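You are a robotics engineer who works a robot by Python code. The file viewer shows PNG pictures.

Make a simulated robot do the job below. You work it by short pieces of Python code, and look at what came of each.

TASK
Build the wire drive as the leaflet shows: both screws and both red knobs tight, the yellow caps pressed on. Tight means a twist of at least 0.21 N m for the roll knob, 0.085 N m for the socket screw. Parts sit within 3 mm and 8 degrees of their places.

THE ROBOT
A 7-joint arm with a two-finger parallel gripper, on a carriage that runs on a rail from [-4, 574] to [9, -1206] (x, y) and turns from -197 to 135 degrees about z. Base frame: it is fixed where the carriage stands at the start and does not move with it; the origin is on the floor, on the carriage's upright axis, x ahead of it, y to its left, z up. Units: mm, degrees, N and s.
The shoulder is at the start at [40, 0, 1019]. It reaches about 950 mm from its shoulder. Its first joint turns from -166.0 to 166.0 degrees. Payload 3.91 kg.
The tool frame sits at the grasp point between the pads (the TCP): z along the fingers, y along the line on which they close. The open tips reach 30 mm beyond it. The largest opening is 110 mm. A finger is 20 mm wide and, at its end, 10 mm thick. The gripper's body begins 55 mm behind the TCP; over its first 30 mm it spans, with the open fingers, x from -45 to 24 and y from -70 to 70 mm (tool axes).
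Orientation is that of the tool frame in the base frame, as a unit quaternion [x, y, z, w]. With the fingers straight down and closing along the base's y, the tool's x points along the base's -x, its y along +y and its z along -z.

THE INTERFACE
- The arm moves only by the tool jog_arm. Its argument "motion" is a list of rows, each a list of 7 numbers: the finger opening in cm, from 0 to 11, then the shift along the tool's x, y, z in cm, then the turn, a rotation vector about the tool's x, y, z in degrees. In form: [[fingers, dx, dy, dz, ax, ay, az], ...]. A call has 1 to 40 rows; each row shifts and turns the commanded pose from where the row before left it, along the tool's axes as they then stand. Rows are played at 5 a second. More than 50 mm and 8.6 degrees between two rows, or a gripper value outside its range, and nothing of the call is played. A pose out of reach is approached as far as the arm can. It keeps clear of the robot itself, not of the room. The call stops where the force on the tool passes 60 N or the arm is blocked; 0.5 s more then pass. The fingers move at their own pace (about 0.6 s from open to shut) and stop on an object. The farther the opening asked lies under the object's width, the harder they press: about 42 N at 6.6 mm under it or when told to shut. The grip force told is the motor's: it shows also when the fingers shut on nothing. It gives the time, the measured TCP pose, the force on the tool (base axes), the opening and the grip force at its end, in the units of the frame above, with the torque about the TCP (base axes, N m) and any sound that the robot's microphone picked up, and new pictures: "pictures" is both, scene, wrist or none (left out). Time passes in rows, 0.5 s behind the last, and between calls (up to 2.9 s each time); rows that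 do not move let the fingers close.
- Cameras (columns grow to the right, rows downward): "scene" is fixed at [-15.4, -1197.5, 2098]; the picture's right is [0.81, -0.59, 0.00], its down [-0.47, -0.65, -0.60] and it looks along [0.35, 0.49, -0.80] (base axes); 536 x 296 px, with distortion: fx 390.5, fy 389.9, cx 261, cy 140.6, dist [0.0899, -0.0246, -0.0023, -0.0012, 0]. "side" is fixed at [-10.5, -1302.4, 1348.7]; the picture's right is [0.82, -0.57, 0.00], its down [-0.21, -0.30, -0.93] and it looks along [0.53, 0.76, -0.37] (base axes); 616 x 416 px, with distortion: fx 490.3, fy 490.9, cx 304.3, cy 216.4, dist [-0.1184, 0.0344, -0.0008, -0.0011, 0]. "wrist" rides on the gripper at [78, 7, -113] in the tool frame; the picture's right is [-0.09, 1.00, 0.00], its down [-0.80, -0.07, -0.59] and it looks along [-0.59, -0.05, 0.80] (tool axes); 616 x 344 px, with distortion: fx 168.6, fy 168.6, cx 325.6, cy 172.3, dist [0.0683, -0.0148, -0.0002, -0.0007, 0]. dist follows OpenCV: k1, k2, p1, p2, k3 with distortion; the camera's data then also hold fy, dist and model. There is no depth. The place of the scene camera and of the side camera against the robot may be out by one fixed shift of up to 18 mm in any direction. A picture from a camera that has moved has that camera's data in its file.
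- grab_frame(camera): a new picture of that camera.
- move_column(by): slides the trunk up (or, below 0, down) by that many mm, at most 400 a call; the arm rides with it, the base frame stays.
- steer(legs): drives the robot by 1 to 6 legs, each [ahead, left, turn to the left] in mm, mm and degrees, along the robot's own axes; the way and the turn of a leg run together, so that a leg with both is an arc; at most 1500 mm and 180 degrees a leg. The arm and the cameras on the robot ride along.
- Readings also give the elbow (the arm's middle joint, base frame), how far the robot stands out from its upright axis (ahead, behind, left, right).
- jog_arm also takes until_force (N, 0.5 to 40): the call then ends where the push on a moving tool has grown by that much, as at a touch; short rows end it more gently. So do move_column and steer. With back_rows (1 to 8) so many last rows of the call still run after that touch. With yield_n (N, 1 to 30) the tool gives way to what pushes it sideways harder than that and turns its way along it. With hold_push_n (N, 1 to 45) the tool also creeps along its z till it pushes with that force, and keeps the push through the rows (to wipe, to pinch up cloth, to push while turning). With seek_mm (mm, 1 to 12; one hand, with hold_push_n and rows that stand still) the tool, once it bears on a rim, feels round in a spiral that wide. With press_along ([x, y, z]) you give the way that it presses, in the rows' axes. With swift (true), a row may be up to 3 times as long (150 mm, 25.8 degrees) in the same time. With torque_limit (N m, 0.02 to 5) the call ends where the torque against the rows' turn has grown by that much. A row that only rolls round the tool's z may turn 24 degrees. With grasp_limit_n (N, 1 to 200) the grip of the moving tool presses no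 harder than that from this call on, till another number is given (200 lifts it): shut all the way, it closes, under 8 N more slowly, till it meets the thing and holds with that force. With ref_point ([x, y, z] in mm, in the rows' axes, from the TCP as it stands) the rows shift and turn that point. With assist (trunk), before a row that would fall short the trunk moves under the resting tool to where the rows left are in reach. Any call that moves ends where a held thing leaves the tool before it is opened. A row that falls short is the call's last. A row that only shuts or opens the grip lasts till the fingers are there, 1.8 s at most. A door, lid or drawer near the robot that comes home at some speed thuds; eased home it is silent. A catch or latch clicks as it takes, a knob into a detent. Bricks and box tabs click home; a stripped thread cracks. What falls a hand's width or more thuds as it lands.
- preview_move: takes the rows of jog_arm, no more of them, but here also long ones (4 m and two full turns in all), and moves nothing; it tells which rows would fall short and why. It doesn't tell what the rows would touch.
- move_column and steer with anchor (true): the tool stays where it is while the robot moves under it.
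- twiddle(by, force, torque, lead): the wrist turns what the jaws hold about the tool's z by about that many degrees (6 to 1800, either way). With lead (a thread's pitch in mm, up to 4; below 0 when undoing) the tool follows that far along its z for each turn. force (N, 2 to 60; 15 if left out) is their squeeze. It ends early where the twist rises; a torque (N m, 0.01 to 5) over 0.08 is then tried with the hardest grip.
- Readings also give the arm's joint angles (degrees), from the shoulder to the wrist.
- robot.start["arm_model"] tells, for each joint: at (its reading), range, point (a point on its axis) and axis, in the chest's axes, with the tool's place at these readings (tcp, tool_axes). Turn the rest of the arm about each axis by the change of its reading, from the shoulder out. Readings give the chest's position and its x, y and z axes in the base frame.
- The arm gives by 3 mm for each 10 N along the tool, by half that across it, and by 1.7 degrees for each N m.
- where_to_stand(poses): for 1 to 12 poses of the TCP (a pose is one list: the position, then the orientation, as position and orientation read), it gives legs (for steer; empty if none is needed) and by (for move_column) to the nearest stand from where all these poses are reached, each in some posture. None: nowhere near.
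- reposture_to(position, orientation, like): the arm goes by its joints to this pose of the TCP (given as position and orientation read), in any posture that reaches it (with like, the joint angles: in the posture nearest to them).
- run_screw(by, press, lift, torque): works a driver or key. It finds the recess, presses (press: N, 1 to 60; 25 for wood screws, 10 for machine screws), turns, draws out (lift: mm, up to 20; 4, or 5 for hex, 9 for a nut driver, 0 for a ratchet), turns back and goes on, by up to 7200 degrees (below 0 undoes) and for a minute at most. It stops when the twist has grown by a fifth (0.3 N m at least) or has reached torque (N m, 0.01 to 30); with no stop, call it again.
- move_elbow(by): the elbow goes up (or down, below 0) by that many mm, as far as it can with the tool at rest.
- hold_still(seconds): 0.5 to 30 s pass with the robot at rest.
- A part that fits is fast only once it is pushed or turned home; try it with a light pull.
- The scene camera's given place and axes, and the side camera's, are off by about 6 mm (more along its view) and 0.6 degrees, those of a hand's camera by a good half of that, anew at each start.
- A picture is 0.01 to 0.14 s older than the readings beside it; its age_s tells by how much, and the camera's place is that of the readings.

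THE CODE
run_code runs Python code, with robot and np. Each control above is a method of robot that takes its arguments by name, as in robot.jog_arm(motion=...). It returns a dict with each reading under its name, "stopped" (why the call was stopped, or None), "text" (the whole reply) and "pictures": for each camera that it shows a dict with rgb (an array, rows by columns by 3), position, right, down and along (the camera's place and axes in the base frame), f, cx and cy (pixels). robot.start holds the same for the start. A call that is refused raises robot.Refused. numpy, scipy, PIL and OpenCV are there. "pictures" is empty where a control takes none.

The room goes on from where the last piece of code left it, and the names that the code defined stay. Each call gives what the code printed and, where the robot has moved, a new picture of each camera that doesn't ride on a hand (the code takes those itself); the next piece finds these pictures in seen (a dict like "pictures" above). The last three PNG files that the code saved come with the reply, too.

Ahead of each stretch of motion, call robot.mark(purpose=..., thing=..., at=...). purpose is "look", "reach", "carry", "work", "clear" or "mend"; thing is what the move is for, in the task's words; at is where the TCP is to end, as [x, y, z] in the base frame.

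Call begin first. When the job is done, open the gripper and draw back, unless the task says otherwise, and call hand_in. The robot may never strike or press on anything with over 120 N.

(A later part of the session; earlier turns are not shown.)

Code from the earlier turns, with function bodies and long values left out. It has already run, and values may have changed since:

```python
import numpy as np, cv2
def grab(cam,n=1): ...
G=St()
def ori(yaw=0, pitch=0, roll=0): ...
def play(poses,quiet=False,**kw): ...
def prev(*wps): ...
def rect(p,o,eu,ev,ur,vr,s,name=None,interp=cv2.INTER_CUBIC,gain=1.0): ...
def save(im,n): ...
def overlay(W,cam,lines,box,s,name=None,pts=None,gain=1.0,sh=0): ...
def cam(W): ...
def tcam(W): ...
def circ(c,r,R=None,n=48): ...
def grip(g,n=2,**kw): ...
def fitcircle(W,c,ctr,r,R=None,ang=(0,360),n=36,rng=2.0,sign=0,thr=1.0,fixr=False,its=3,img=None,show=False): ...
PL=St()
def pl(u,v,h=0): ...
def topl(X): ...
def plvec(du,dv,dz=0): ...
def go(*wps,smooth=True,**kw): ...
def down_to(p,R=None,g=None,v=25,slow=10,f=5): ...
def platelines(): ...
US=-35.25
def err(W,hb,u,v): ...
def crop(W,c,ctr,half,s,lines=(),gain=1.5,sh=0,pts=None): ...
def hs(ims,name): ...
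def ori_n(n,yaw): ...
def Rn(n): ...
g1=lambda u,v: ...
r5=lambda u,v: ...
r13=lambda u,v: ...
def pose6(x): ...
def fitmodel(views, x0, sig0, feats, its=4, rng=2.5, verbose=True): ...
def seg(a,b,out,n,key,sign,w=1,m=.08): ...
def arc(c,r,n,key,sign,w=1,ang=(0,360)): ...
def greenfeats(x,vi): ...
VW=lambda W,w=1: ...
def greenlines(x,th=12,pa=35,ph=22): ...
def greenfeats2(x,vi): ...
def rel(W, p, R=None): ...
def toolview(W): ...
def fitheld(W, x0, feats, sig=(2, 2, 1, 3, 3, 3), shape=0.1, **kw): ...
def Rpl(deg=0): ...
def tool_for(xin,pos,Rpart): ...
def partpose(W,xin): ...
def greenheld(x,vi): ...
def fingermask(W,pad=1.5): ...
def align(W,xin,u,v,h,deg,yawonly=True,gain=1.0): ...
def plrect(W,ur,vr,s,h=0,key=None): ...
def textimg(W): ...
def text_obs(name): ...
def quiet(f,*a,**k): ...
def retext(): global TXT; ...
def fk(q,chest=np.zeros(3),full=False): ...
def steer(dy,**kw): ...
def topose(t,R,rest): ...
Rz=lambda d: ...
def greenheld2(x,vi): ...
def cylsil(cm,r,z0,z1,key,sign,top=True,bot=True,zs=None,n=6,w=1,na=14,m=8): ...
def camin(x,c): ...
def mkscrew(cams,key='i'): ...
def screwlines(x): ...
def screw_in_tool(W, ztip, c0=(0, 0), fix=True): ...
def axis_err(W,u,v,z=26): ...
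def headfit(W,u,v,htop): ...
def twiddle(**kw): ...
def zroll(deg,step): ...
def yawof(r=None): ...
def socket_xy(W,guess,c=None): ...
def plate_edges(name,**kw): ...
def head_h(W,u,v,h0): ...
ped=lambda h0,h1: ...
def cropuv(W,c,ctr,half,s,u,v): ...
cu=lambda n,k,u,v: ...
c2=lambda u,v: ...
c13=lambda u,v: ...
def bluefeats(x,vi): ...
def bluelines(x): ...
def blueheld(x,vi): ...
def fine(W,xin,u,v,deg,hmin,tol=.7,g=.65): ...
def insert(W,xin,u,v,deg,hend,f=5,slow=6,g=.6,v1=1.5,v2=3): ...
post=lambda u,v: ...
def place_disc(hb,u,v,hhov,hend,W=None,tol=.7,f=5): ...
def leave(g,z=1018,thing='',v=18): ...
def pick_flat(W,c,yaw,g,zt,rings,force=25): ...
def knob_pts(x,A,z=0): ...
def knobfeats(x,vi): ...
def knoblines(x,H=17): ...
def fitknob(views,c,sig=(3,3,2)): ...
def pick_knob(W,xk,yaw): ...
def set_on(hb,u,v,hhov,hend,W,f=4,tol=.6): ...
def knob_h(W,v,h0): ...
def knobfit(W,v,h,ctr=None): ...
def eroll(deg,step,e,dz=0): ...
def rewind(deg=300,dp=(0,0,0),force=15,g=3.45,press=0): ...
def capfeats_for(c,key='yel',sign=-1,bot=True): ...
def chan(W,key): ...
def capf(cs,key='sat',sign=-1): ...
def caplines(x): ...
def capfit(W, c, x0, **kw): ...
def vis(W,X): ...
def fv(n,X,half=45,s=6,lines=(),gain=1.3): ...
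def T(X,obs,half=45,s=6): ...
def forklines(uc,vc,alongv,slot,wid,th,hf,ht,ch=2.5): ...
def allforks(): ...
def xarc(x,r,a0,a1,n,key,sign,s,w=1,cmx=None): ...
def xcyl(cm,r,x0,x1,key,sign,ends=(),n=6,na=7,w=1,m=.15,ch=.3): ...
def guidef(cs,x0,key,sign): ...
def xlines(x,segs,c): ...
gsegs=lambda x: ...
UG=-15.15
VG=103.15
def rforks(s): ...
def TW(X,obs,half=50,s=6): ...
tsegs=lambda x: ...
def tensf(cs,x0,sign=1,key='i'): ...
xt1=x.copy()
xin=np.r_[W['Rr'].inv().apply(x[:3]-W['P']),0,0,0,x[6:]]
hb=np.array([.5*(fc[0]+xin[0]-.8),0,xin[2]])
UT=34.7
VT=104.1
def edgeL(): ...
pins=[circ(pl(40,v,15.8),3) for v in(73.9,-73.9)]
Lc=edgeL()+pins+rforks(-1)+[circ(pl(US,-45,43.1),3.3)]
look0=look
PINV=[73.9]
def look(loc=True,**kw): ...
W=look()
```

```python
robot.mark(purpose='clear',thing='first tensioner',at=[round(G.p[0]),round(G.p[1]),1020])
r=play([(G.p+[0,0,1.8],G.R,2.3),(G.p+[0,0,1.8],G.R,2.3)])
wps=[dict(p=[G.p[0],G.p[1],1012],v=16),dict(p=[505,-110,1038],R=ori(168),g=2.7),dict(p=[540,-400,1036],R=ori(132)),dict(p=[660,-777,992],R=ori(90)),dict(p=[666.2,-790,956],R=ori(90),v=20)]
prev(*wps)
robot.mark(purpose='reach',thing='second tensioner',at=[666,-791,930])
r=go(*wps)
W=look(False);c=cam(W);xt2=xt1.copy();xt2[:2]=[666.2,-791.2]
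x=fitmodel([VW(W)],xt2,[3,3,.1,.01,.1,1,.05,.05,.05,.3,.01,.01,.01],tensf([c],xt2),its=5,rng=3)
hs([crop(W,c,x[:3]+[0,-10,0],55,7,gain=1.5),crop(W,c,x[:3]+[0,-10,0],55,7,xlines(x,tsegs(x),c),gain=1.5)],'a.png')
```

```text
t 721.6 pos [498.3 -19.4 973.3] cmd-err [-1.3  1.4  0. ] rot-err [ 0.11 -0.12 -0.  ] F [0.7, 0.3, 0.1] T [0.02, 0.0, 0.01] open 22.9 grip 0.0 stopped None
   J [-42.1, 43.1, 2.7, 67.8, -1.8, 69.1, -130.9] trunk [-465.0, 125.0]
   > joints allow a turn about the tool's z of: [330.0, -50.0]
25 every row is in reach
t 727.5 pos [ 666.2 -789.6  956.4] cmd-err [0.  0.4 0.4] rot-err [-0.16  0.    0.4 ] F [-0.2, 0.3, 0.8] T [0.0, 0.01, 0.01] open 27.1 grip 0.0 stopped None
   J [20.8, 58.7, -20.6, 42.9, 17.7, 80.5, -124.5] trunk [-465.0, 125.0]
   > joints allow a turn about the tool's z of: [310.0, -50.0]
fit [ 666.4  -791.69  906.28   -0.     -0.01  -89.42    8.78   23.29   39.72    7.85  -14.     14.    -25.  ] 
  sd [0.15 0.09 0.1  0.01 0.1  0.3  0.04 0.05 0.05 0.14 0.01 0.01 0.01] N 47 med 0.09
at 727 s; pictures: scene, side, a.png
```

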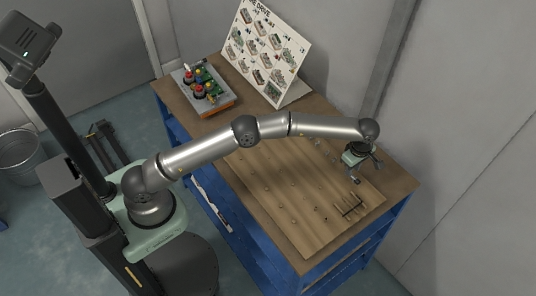

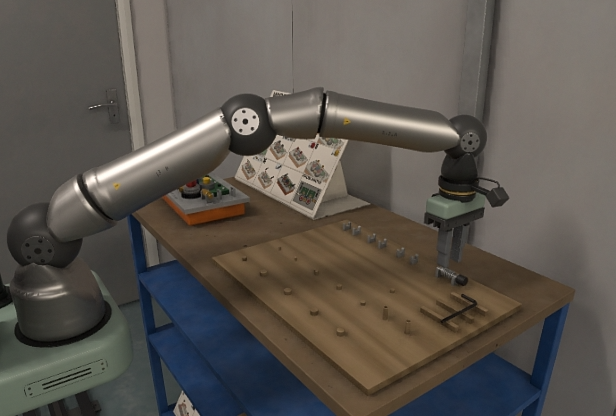

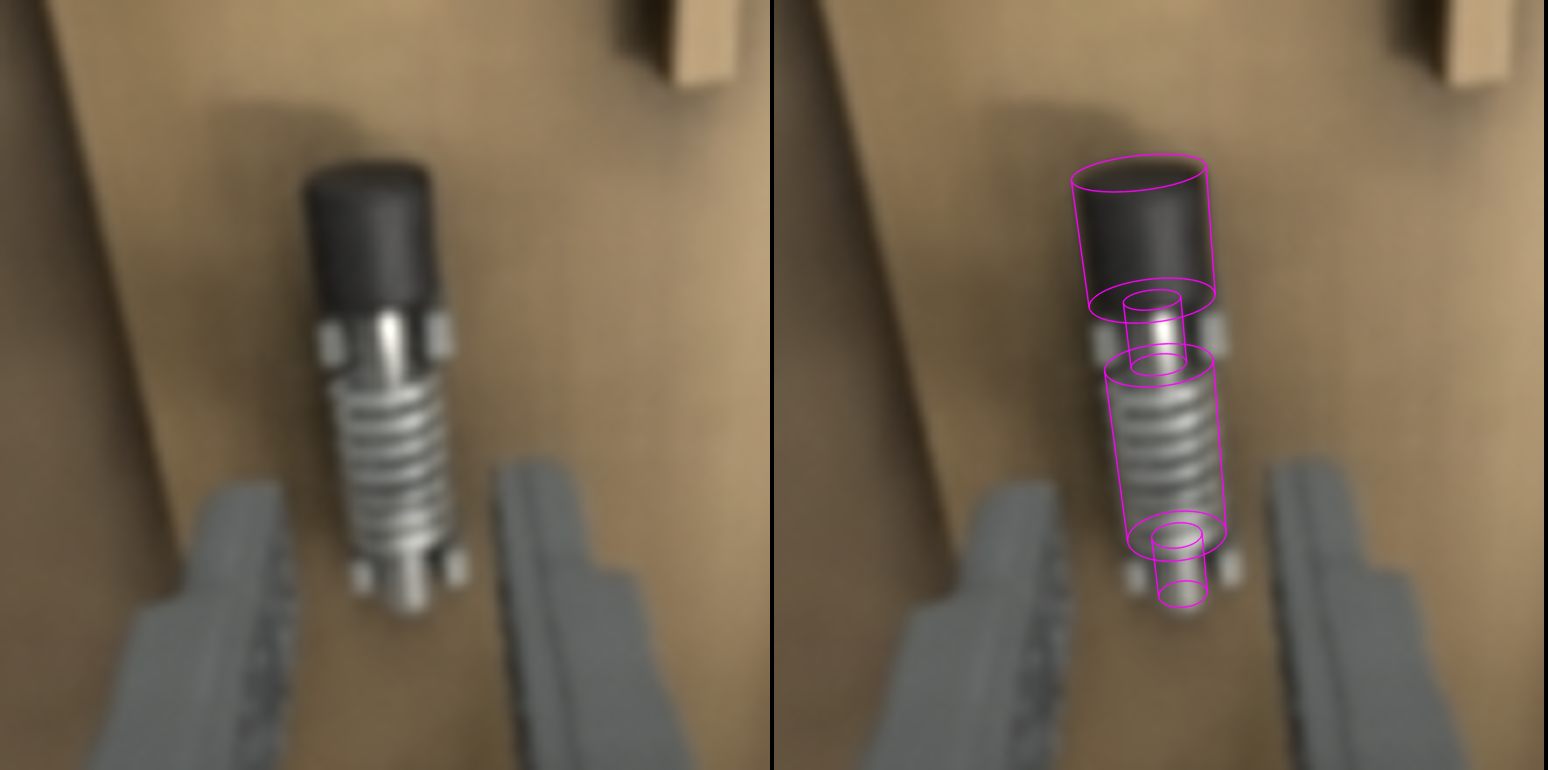

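```python
xt2=x.copy()
p_,R_=rel(W,[xt2[0],xt2[1]+.3,930.5],ori(90.2));p_=G.p+(p_-G.p)*[.8,.8,1]
r=down_to(p_,R_,v=11,slow=9,g=2.7);assert not r['stopped']
r=grip(0,3,grasp_limit_n=25);Wg=W=look(False);assert 13<r['opening']<19;c=cam(W)
x=fitmodel([VW(W)],xt2,[2,2,.1,.01,.1,1,.05,.05,.05,.3,.01,.01,.01],tensf([c],xt2),its=5,rng=3)
xin=np.r_[W['Rr'].inv().apply(x[:3]-W['P']),0,0,0,x[6:]];print(xin,W['Rr'].inv().apply(pose6(x)[1].apply([1,0,0])))
hs([crop(W,c,x[:3]+[0,-10,0],60,6,gain=1.5),crop(W,c,x[:3]+[0,-10,0],60,6,xlines(x,tsegs(x),c),gain=1.5)],'a.png')
```

```text
t 729.2 pos [ 665.9 -790.6  929.8] cmd-err [-0.11  0.29  0.87] rot-err [-0.1  -0.09 -0.03] F [0.1, 0.3, -0.6] T [0.0, 0.0, -0.03] open 27.1 grip 0.1 stopped None
   J [20.7, 59.6, -20.2, 45.7, 17.7, 76.9, -124.5] trunk [-465.0, 125.0]
   > joints allow a turn about the tool's z of: [310.0, -50.0]
t 730.5 pos [ 665.9 -790.6  929.7] cmd-err [-0.11  0.29  0.77] rot-err [-0.1  -0.09 -0.03] F [-0.3, -0.7, 0.1] T [-0.01, -0.04, 0.01] open 14.8 grip 23.1 stopped None
   J [20.6, 59.6, -20.2, 45.7, 17.7, 76.9, -124.5] trunk [-465.0, 125.0]
   > mean force: [-0.15, 0.22, 0.1]
   > joints allow a turn about the tool's z of: [310.0, -50.0]
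fit [ 665.86 -792.32  906.27   -0.     -0.    -89.42    8.74   23.3    39.71    7.85  -14.     14.    -25.  ] 
  sd [0.38 0.09 0.1  0.01 0.1  0.67 0.04 0.05 0.05 0.3  0.01 0.01 0.01] N 30 med 0.10
[  1.2    0.24  23.72   0.     0.     0.     8.74  23.3   39.71   7.85 -14.    14.   -25.  ] [ 1.   -0.01  0.  ]
at 730 s; pictures: scene, side, a.png
```

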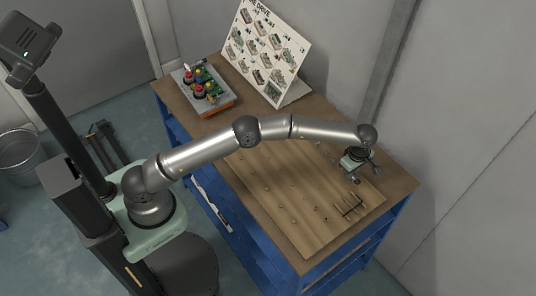

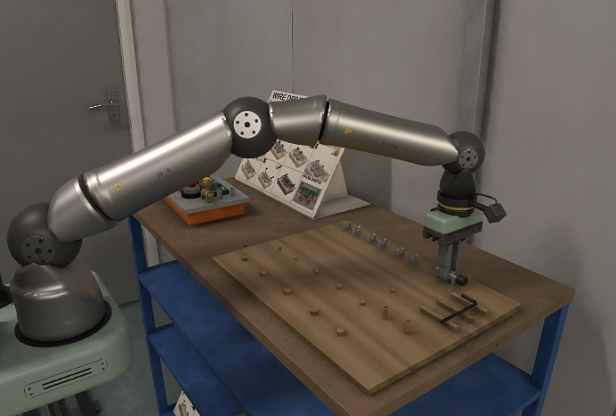

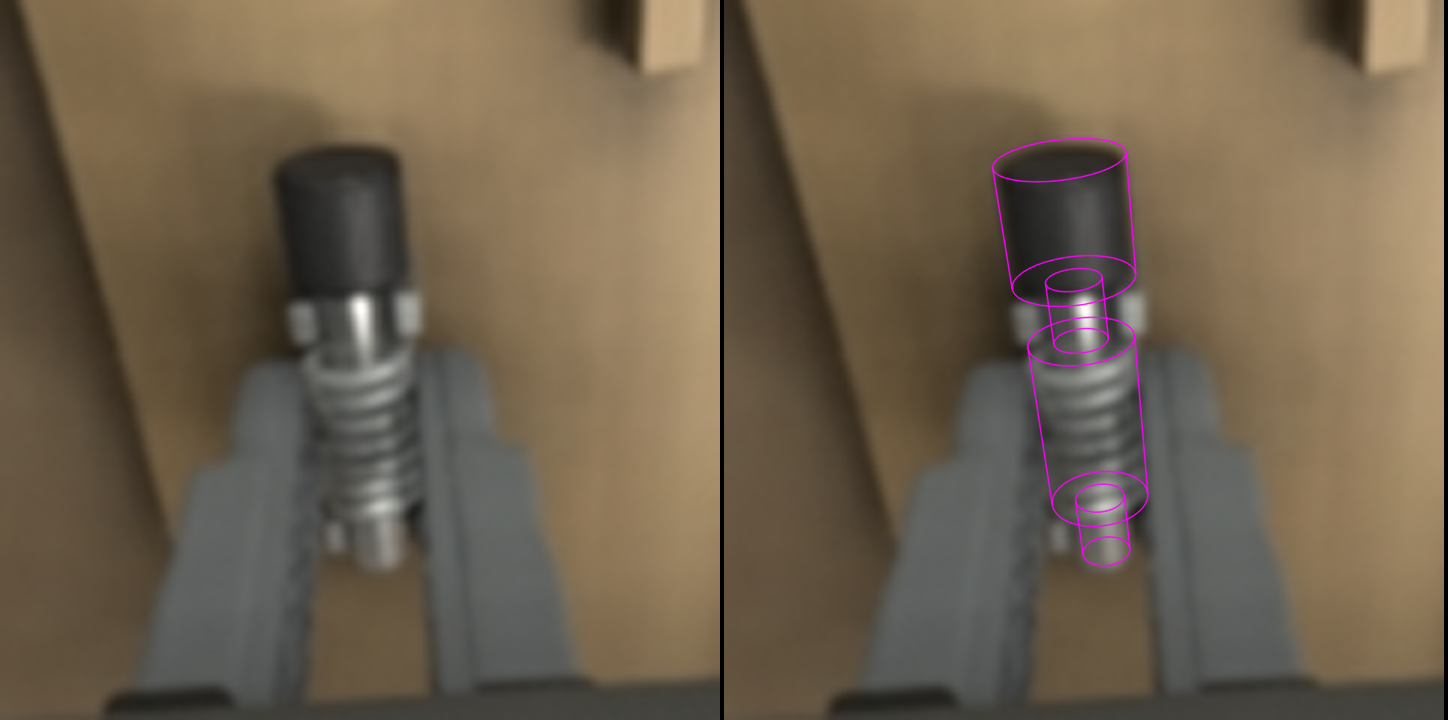

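```python
hb=np.array([xin[0]-.7,0,xin[2]]);PINV[0]=-73.9
Rk=ori(PL.x[3]+180);tg=pl(UT,-VT,44)-Rk.apply(hb)
robot.mark(purpose='carry',thing='second tensioner',at=[round(float(a)) for a in tg-[0,0,23]])
wps=[dict(p=G.p+[0,0,12],v=7),dict(p=G.p+[-2,0,42],v=20),dict(p=[570,-600,1025],R=ori(122)),dict(p=[tg[0]+4,tg[1]-35,1028],R=Rk),dict(p=tg,R=Rk,v=20)]
prev(*wps);r=go(*wps)
W=look();err(W,hb,UT,-VT)
Lc=edgeL()+pins+rforks(1)+[circ(pl(US,45,43.1),3.3),circ(pl(US,-45,43.1),3.3)]
hs([crop(W,tcam(W),hb+[8,0,0],60,6,l,gain=1.3) for l in ((),xlines(xin,tsegs(xin),tcam(W)))],'a.png')
save(overlay(W,cam(W),Lc,(0,40,400,220),4,gain=1.2),'b.png')
```

```text
22 every row is in reach
t 735.5 pos [ 491.3 -224.8  999.2] cmd-err [3.02 3.15 1.8 ] rot-err [ 0.34 -0.12 -0.12] F [0.6, 0.3, 0.3] T [-0.01, 0.01, -0.01] open 14.8 grip 23.2 stopped None
   J [-26.2, 22.2, 1.6, 98.9, -0.5, 58.6, -147.7] trunk [-465.0, 125.0]
   > joints allow a turn about the tool's z of: [360.0, -30.0]
W154 {(1, 1): 14, (1, -1): 8}
W154 fix [-0.02 -0.5  -0.34 -0.09 -0.02  0.04] med 0.16 true [ 491.58 -225.27  998.77] true-cmd [2.29 1.63 0.78] [ 0.1  -0.2  -0.04]
   pin off [-1.24 -0.11] r 2.2
  held pt in plate frame [  38.55 -101.13   45.38] off [3.85 2.97]
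at 736 s; pictures: scene, side, a.png, b.png
```

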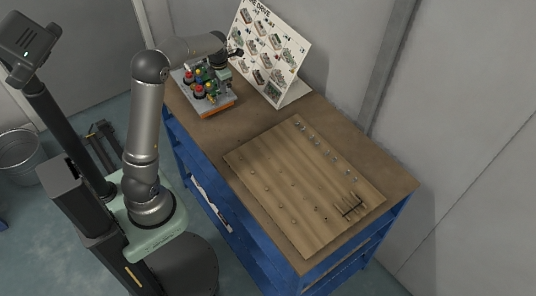

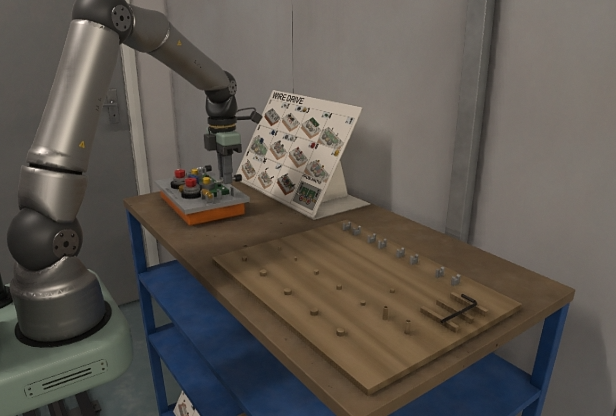

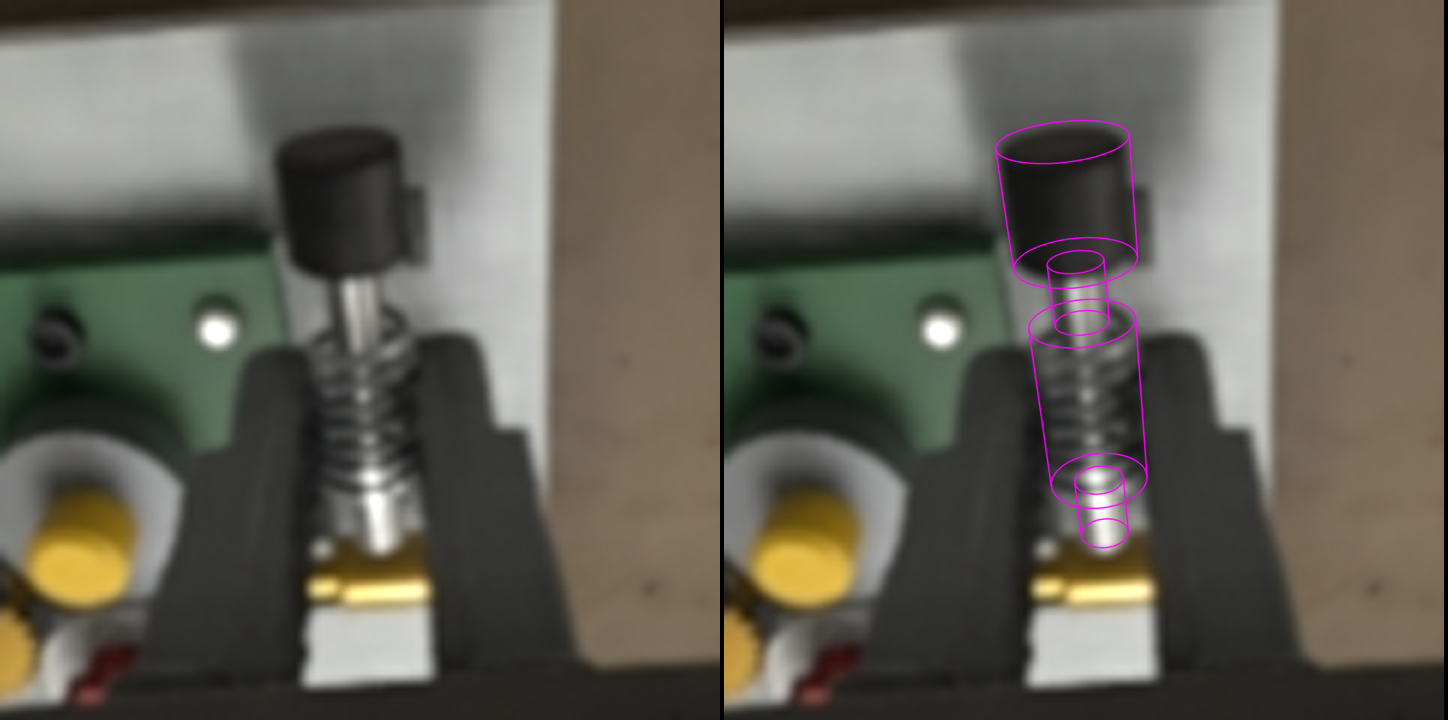

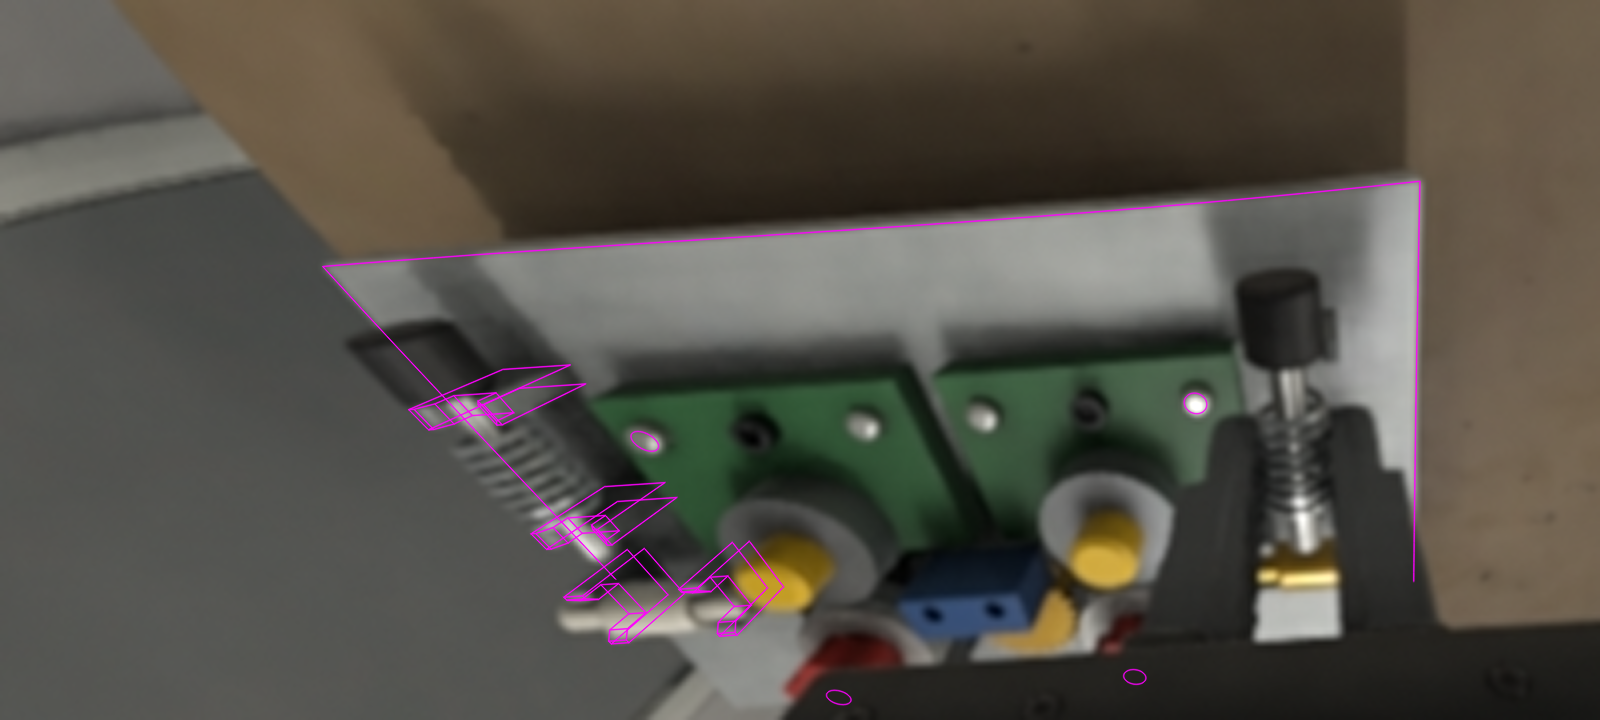

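```python
def look(loc=True,**kw):
    W=look0(loc,**kw)
    if loc and PINV:
        c=cam(W);X=pl(40,PINV[0],15.8);cc,rr=quiet(fitcircle,W,c,X,3.0,sign=-1,thr=.3,img=chan(W,'R'),rng=2.5);d=topl(cc)-topl(X);print('   pin off',d[:2],'r %.1f'%rr)
        if np.abs(d[:2]).max()<2.5 and 1.7<rr<4.5: W['P']=W['P']-plvec(.8*(d[0]+.25),.6*d[1])
    return W
W,r=set_on(hb,UT,-VT,31,18.6,W,f=4.5)
hs([crop(W,tcam(W),hb+[8,0,0],60,6,l,gain=1.4) for l in ((),xlines(xin,tsegs(xin),tcam(W)))],'a.png')
```

```text
held pt in plate frame [  38.55 -101.13   45.38] off [3.85 2.97]
t 736.6 pos [ 486.6 -229.9  985.6] cmd-err [ 0.53 -0.82  0.48] rot-err [ 0.23 -0.08 -0.08] F [-0.1, -0.7, 0.5] T [0.02, 0.0, -0.02] open 14.8 grip 22.8 stopped None
   J [-25.9, 22.3, 1.7, 101.0, -0.6, 56.4, -147.9] trunk [-465.0, 125.0]
   > joints allow a turn about the tool's z of: [360.0, -30.0]
W155 {(1, 1): 10, (1, -1): 7}
W155 fix [ 0.01  0.26 -0.37 -0.04 -0.06  0.08] med 0.13 true [ 487.85 -229.91  985.81] true-cmd [ 1.79 -0.83  0.69] [ 0.12 -0.19  0.02]
   pin off [-1.19  0.05] r 2.2
  held pt in plate frame [  35.24 -106.01   32.41] off [ 0.54 -1.91]
t 737.1 pos [ 487.5 -228.6  984.3] cmd-err [ 1.71 -0.78  0.68] rot-err [ 0.23 -0.08 -0.08] F [0.1, 0.0, -0.1] T [-0.02, 0.02, -0.02] open 14.8 grip 22.7 stopped None
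   J [-26.0, 22.6, 1.7, 100.8, -0.6, 56.3, -147.7] trunk [-465.0, 125.0]
   > joints allow a turn about the tool's z of: [360.0, -30.0]
W156 {(1, 1): 8, (1, -1): 7}
W156 fix [ 0.02  0.44 -0.13 -0.   -0.05  0.09] med 0.18 true [ 488.16 -227.95  984.31] true-cmd [ 2.37 -0.13  0.69] [ 0.2  -0.18  0.02]
   pin off [-1.13 -0.27] r 2.2
  held pt in plate frame [  35.38 -103.82   30.91] off [0.68 0.28]
t 739.5 pos [ 487.4 -227.2  974.4] cmd-err [2.02 0.77 3.09] rot-err [ 0.11 -0.19 -0.2 ] F [2.9, -1.0, 0.7] T [-0.04, -0.03, 0.02] open 14.8 grip 22.5 stopped stopped in row 9: the force on the tool changed by as much as was asked; the commanded pose now lies on the row's line, as far along as the tool got
   J [-26.1, 23.1, 1.9, 101.7, -0.8, 54.8, -147.3] trunk [-464.0, 126.0]
   > joints allow a turn about the tool's z of: [360.0, -30.0]
   > stopped in row 9: the force on the tool changed by as much as was asked; the commanded pose now lies on the row's line, as far along as the tool got
W157 {(1, 1): 9, (1, -1): 7}
W157 fix [ 0.03  0.64 -0.13  0.   -0.02  0.05] med 0.18 true [ 487.68 -227.4   974.32] true-cmd [ 0.28 -0.2  -0.08] [-0.04 -0.06  0.09]
   pin off [-0.63 -0.11] r 2.2
  held pt in plate frame [  34.5  -103.45   20.92] off [-0.2   0.65]
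at 740 s; pictures: scene, side, a.png
```

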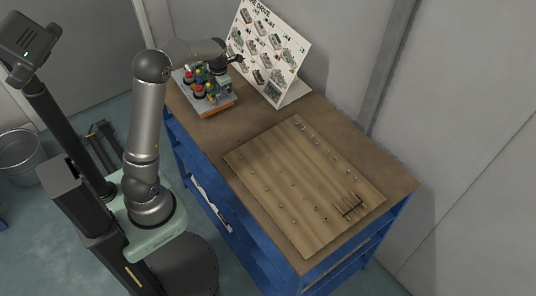

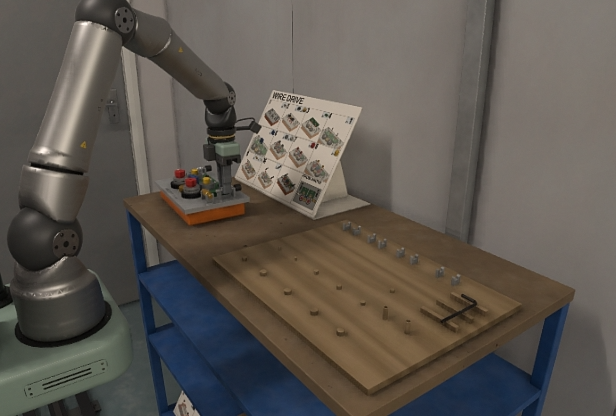

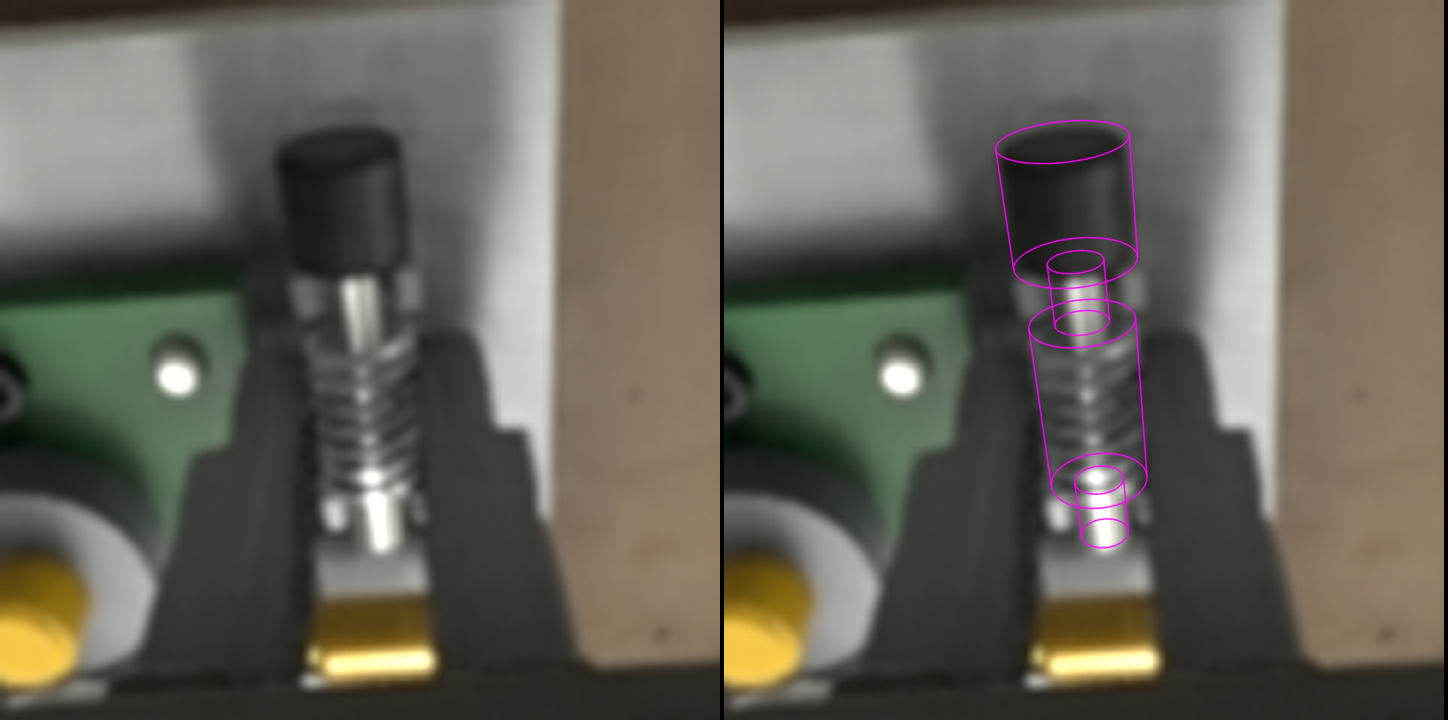

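```python
tg=pl(-38,-10,170)
robot.mark(purpose='clear',thing='second tensioner',at=[round(float(a)) for a in tg])
r=grip(2.3,1)
wps=[dict(p=[G.p[0],G.p[1],1015],v=16),dict(p=tg,g=7.0,v=30)]
r=go(*wps)
PINV.clear();W=look()
save(overlay(W,cam(W),[],(190,0,450,170),6,gain=1.2),'a.png')
c=cam(W);im=rect(c,pl(0,0,20),plvec(0,-1),plvec(-1,0),(-150,150),(-100,100),5,gain=1.2);save(np.ascontiguousarray(im),'b.png')
```

```text
t 740.1 pos [ 485.3 -226.7  974.3] cmd-err [-2.1  0.5 -0.1] rot-err [-0.45  0.24  0.12] F [1.0, 0.1, 0.1] T [0.0, -0.02, -0.02] open 23.0 grip 0.1 stopped None
   J [-26.3, 23.4, 1.8, 101.4, -1.1, 55.3, -147.0] trunk [-464.0, 126.0]
   > mean force: [1.13, -0.29, 0.41]
   > joints allow a turn about the tool's z of: [360.0, -30.0]
t 742.5 pos [ 420.6 -130.2 1099.9] cmd-err [-1.24 -0.5   0.22] rot-err [-0.1   0.35  0.  ] F [0.6, -0.1, 0.1] T [0.01, -0.03, -0.03] open 70.3 grip 0.0 stopped None
   J [-35.3, 17.4, 7.1, 89.4, -2.1, 73.4, -132.9] trunk [-464.0, 126.0]
   > joints allow a turn about the tool's z of: [320.0, -40.0]
W158 {(0, -1): 24, (1, 1): 25, (1, -1): 22}
   text marks 1
W158 fix [ 0.22 -0.33 -0.16 -0.04 -0.02  0.12] med 0.08 true [ 421.34 -130.24 1099.65] true-cmd [ 0.12 -0.29 -0.14] [-0.08  0.17  0.14]
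at 742 s; pictures: scene, side, a.png, b.png
```

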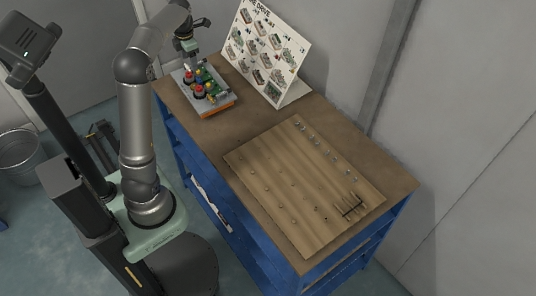

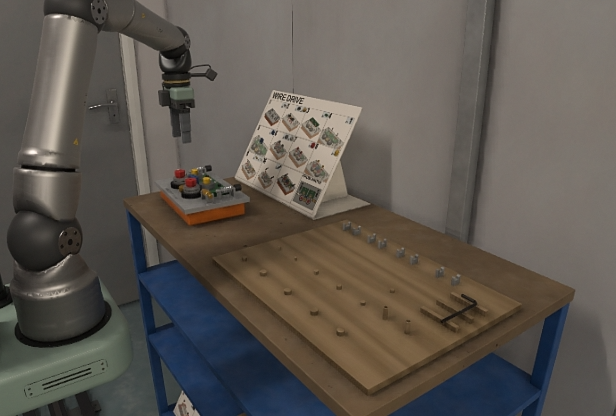

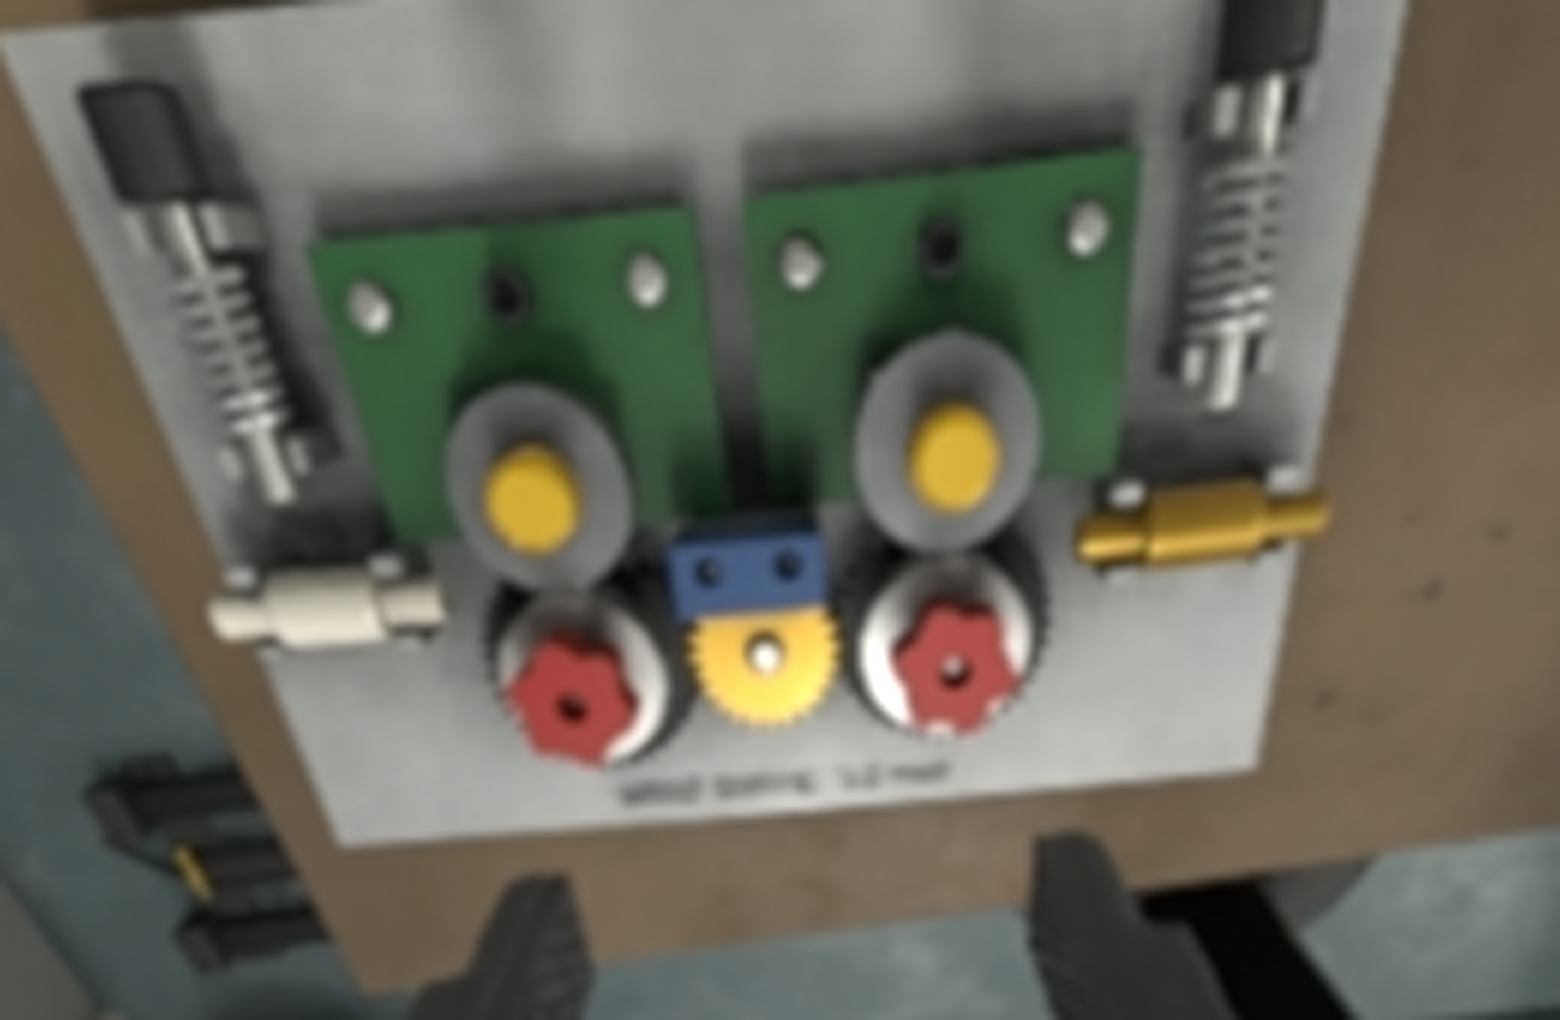

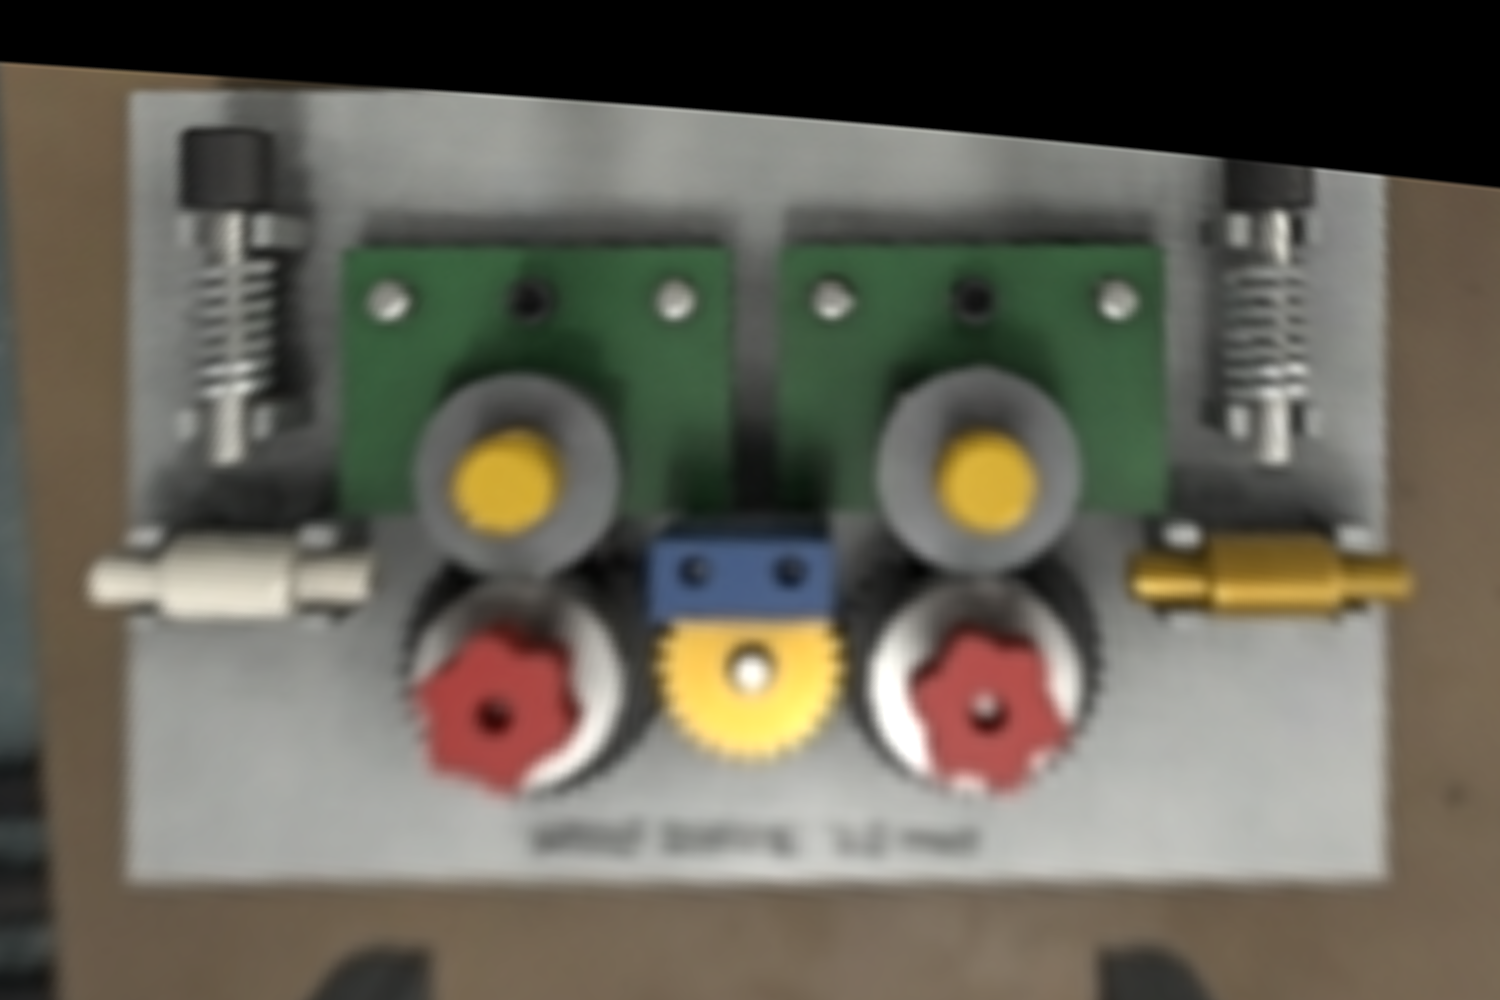

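```python
c=cam(W);L=[]
for s,key in((1,'i'),(-1,'sat')):
    x0=np.r_[pl(UG,s*VG,18.2),0,0,PL.x[3]+90,7.75,4.9,12.6,27.2]
    x=quiet(fitmodel,[(W,c,1,None)],x0,[2,2,.2,.01,.1,3,.05,.05,.1,.1],guidef([c],x0,key,-1),its=4,rng=2)
    print('guide',s,'off',topl(x[:3])-[UG,s*VG,18.2],'turn %.1f'%(x[5]-x0[5]));L+=xlines(x0,gsegs(x0),c)
    x0=np.r_[pl(UT+.7,s*VT,21),0,0,PL.x[3],xt2[6:]]
    x=quiet(fitmodel,[(W,c,1,None)],x0,[2,2,.2,.01,.1,2,.05,.05,.05,.1,.01,.01,.01],tensf([c],x0),its=4,rng=2)
    print('tensioner',s,'off',topl(x[:3])-[UT+.7,s*VT,21],'turn %.1f'%(x[5]-x0[5]));L+=xlines(x0,tsegs(x0),c)
    L+=[circ(pl(US,s*45,43.1),3.3),circ(pl(6,s*45,38.2),8.6)]
save(overlay(W,c,L,(190,0,450,170),6,gain=1.2),'a.png')
S=grab('side',4);save(cv2.resize(S['rgb'][140:240,135:265],None,fx=8,fy=8,interpolation=cv2.INTER_CUBIC),'b.png')
```

```text
guide 1 off [-0.31 -0.17 -0.  ] turn 0.2
tensioner 1 off [-1.06  0.18  0.03] turn -0.3
guide -1 off [-0.85 -0.95  0.  ] turn -0.8
tensioner -1 off [-1.62  1.03 -0.  ] turn -0.1
at 742 s; pictures: a.png, b.png
```

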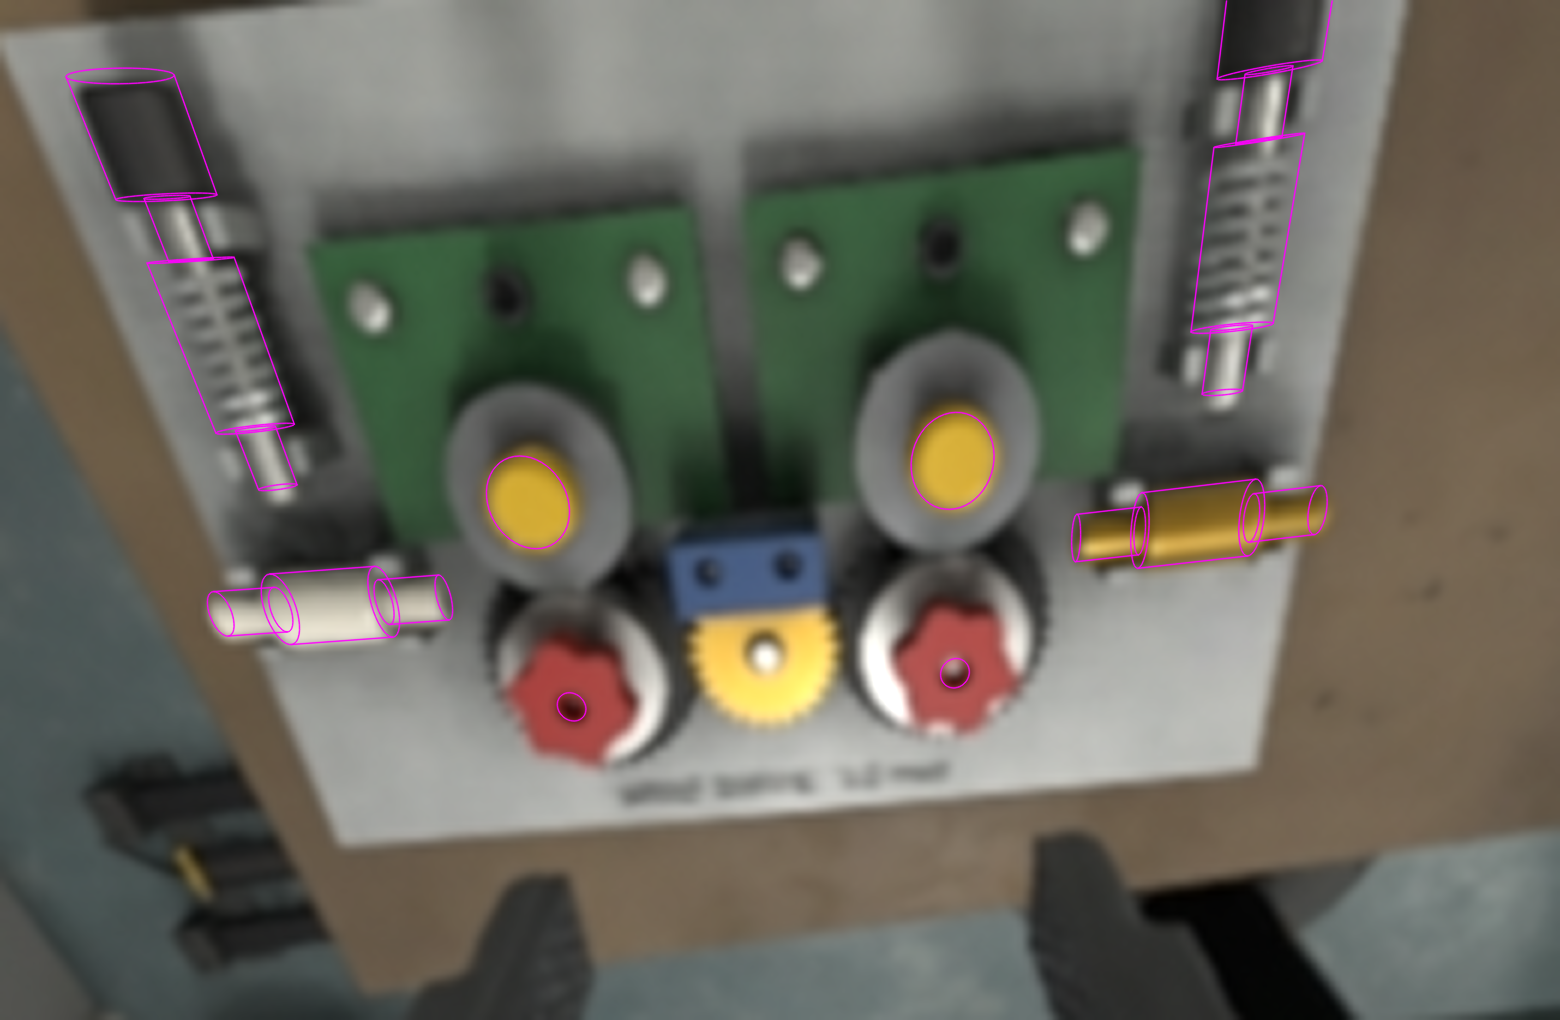

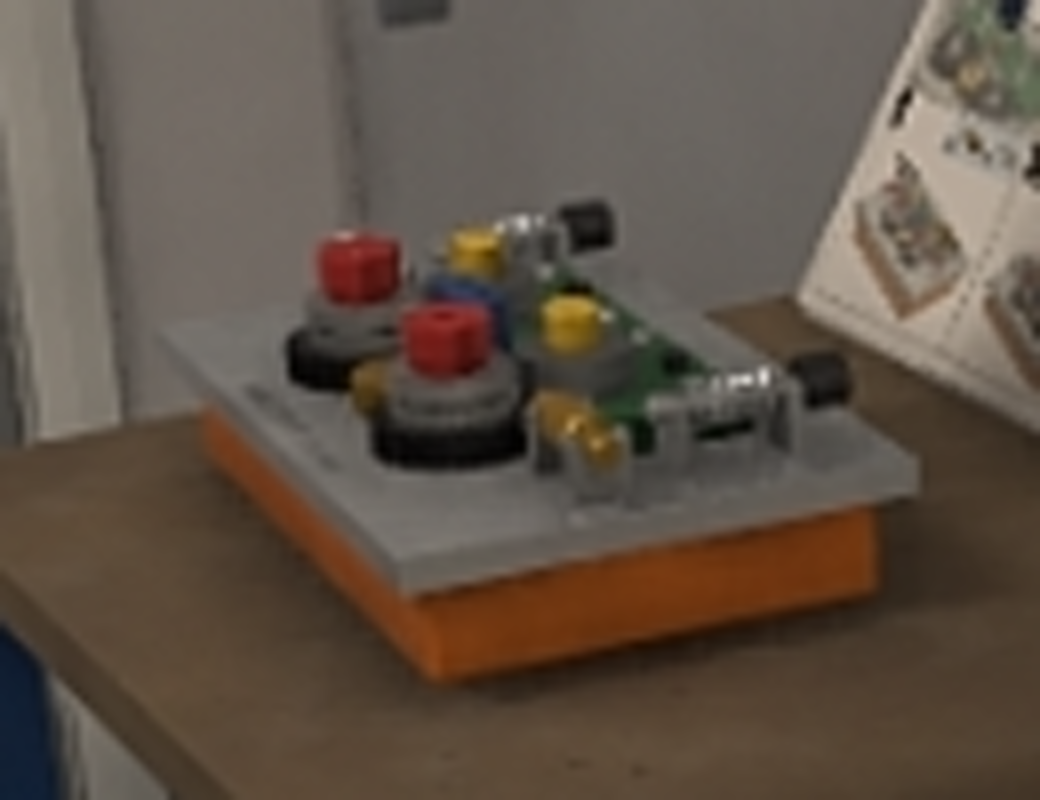

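Request:
hand_in()

```text
Handed in.
```

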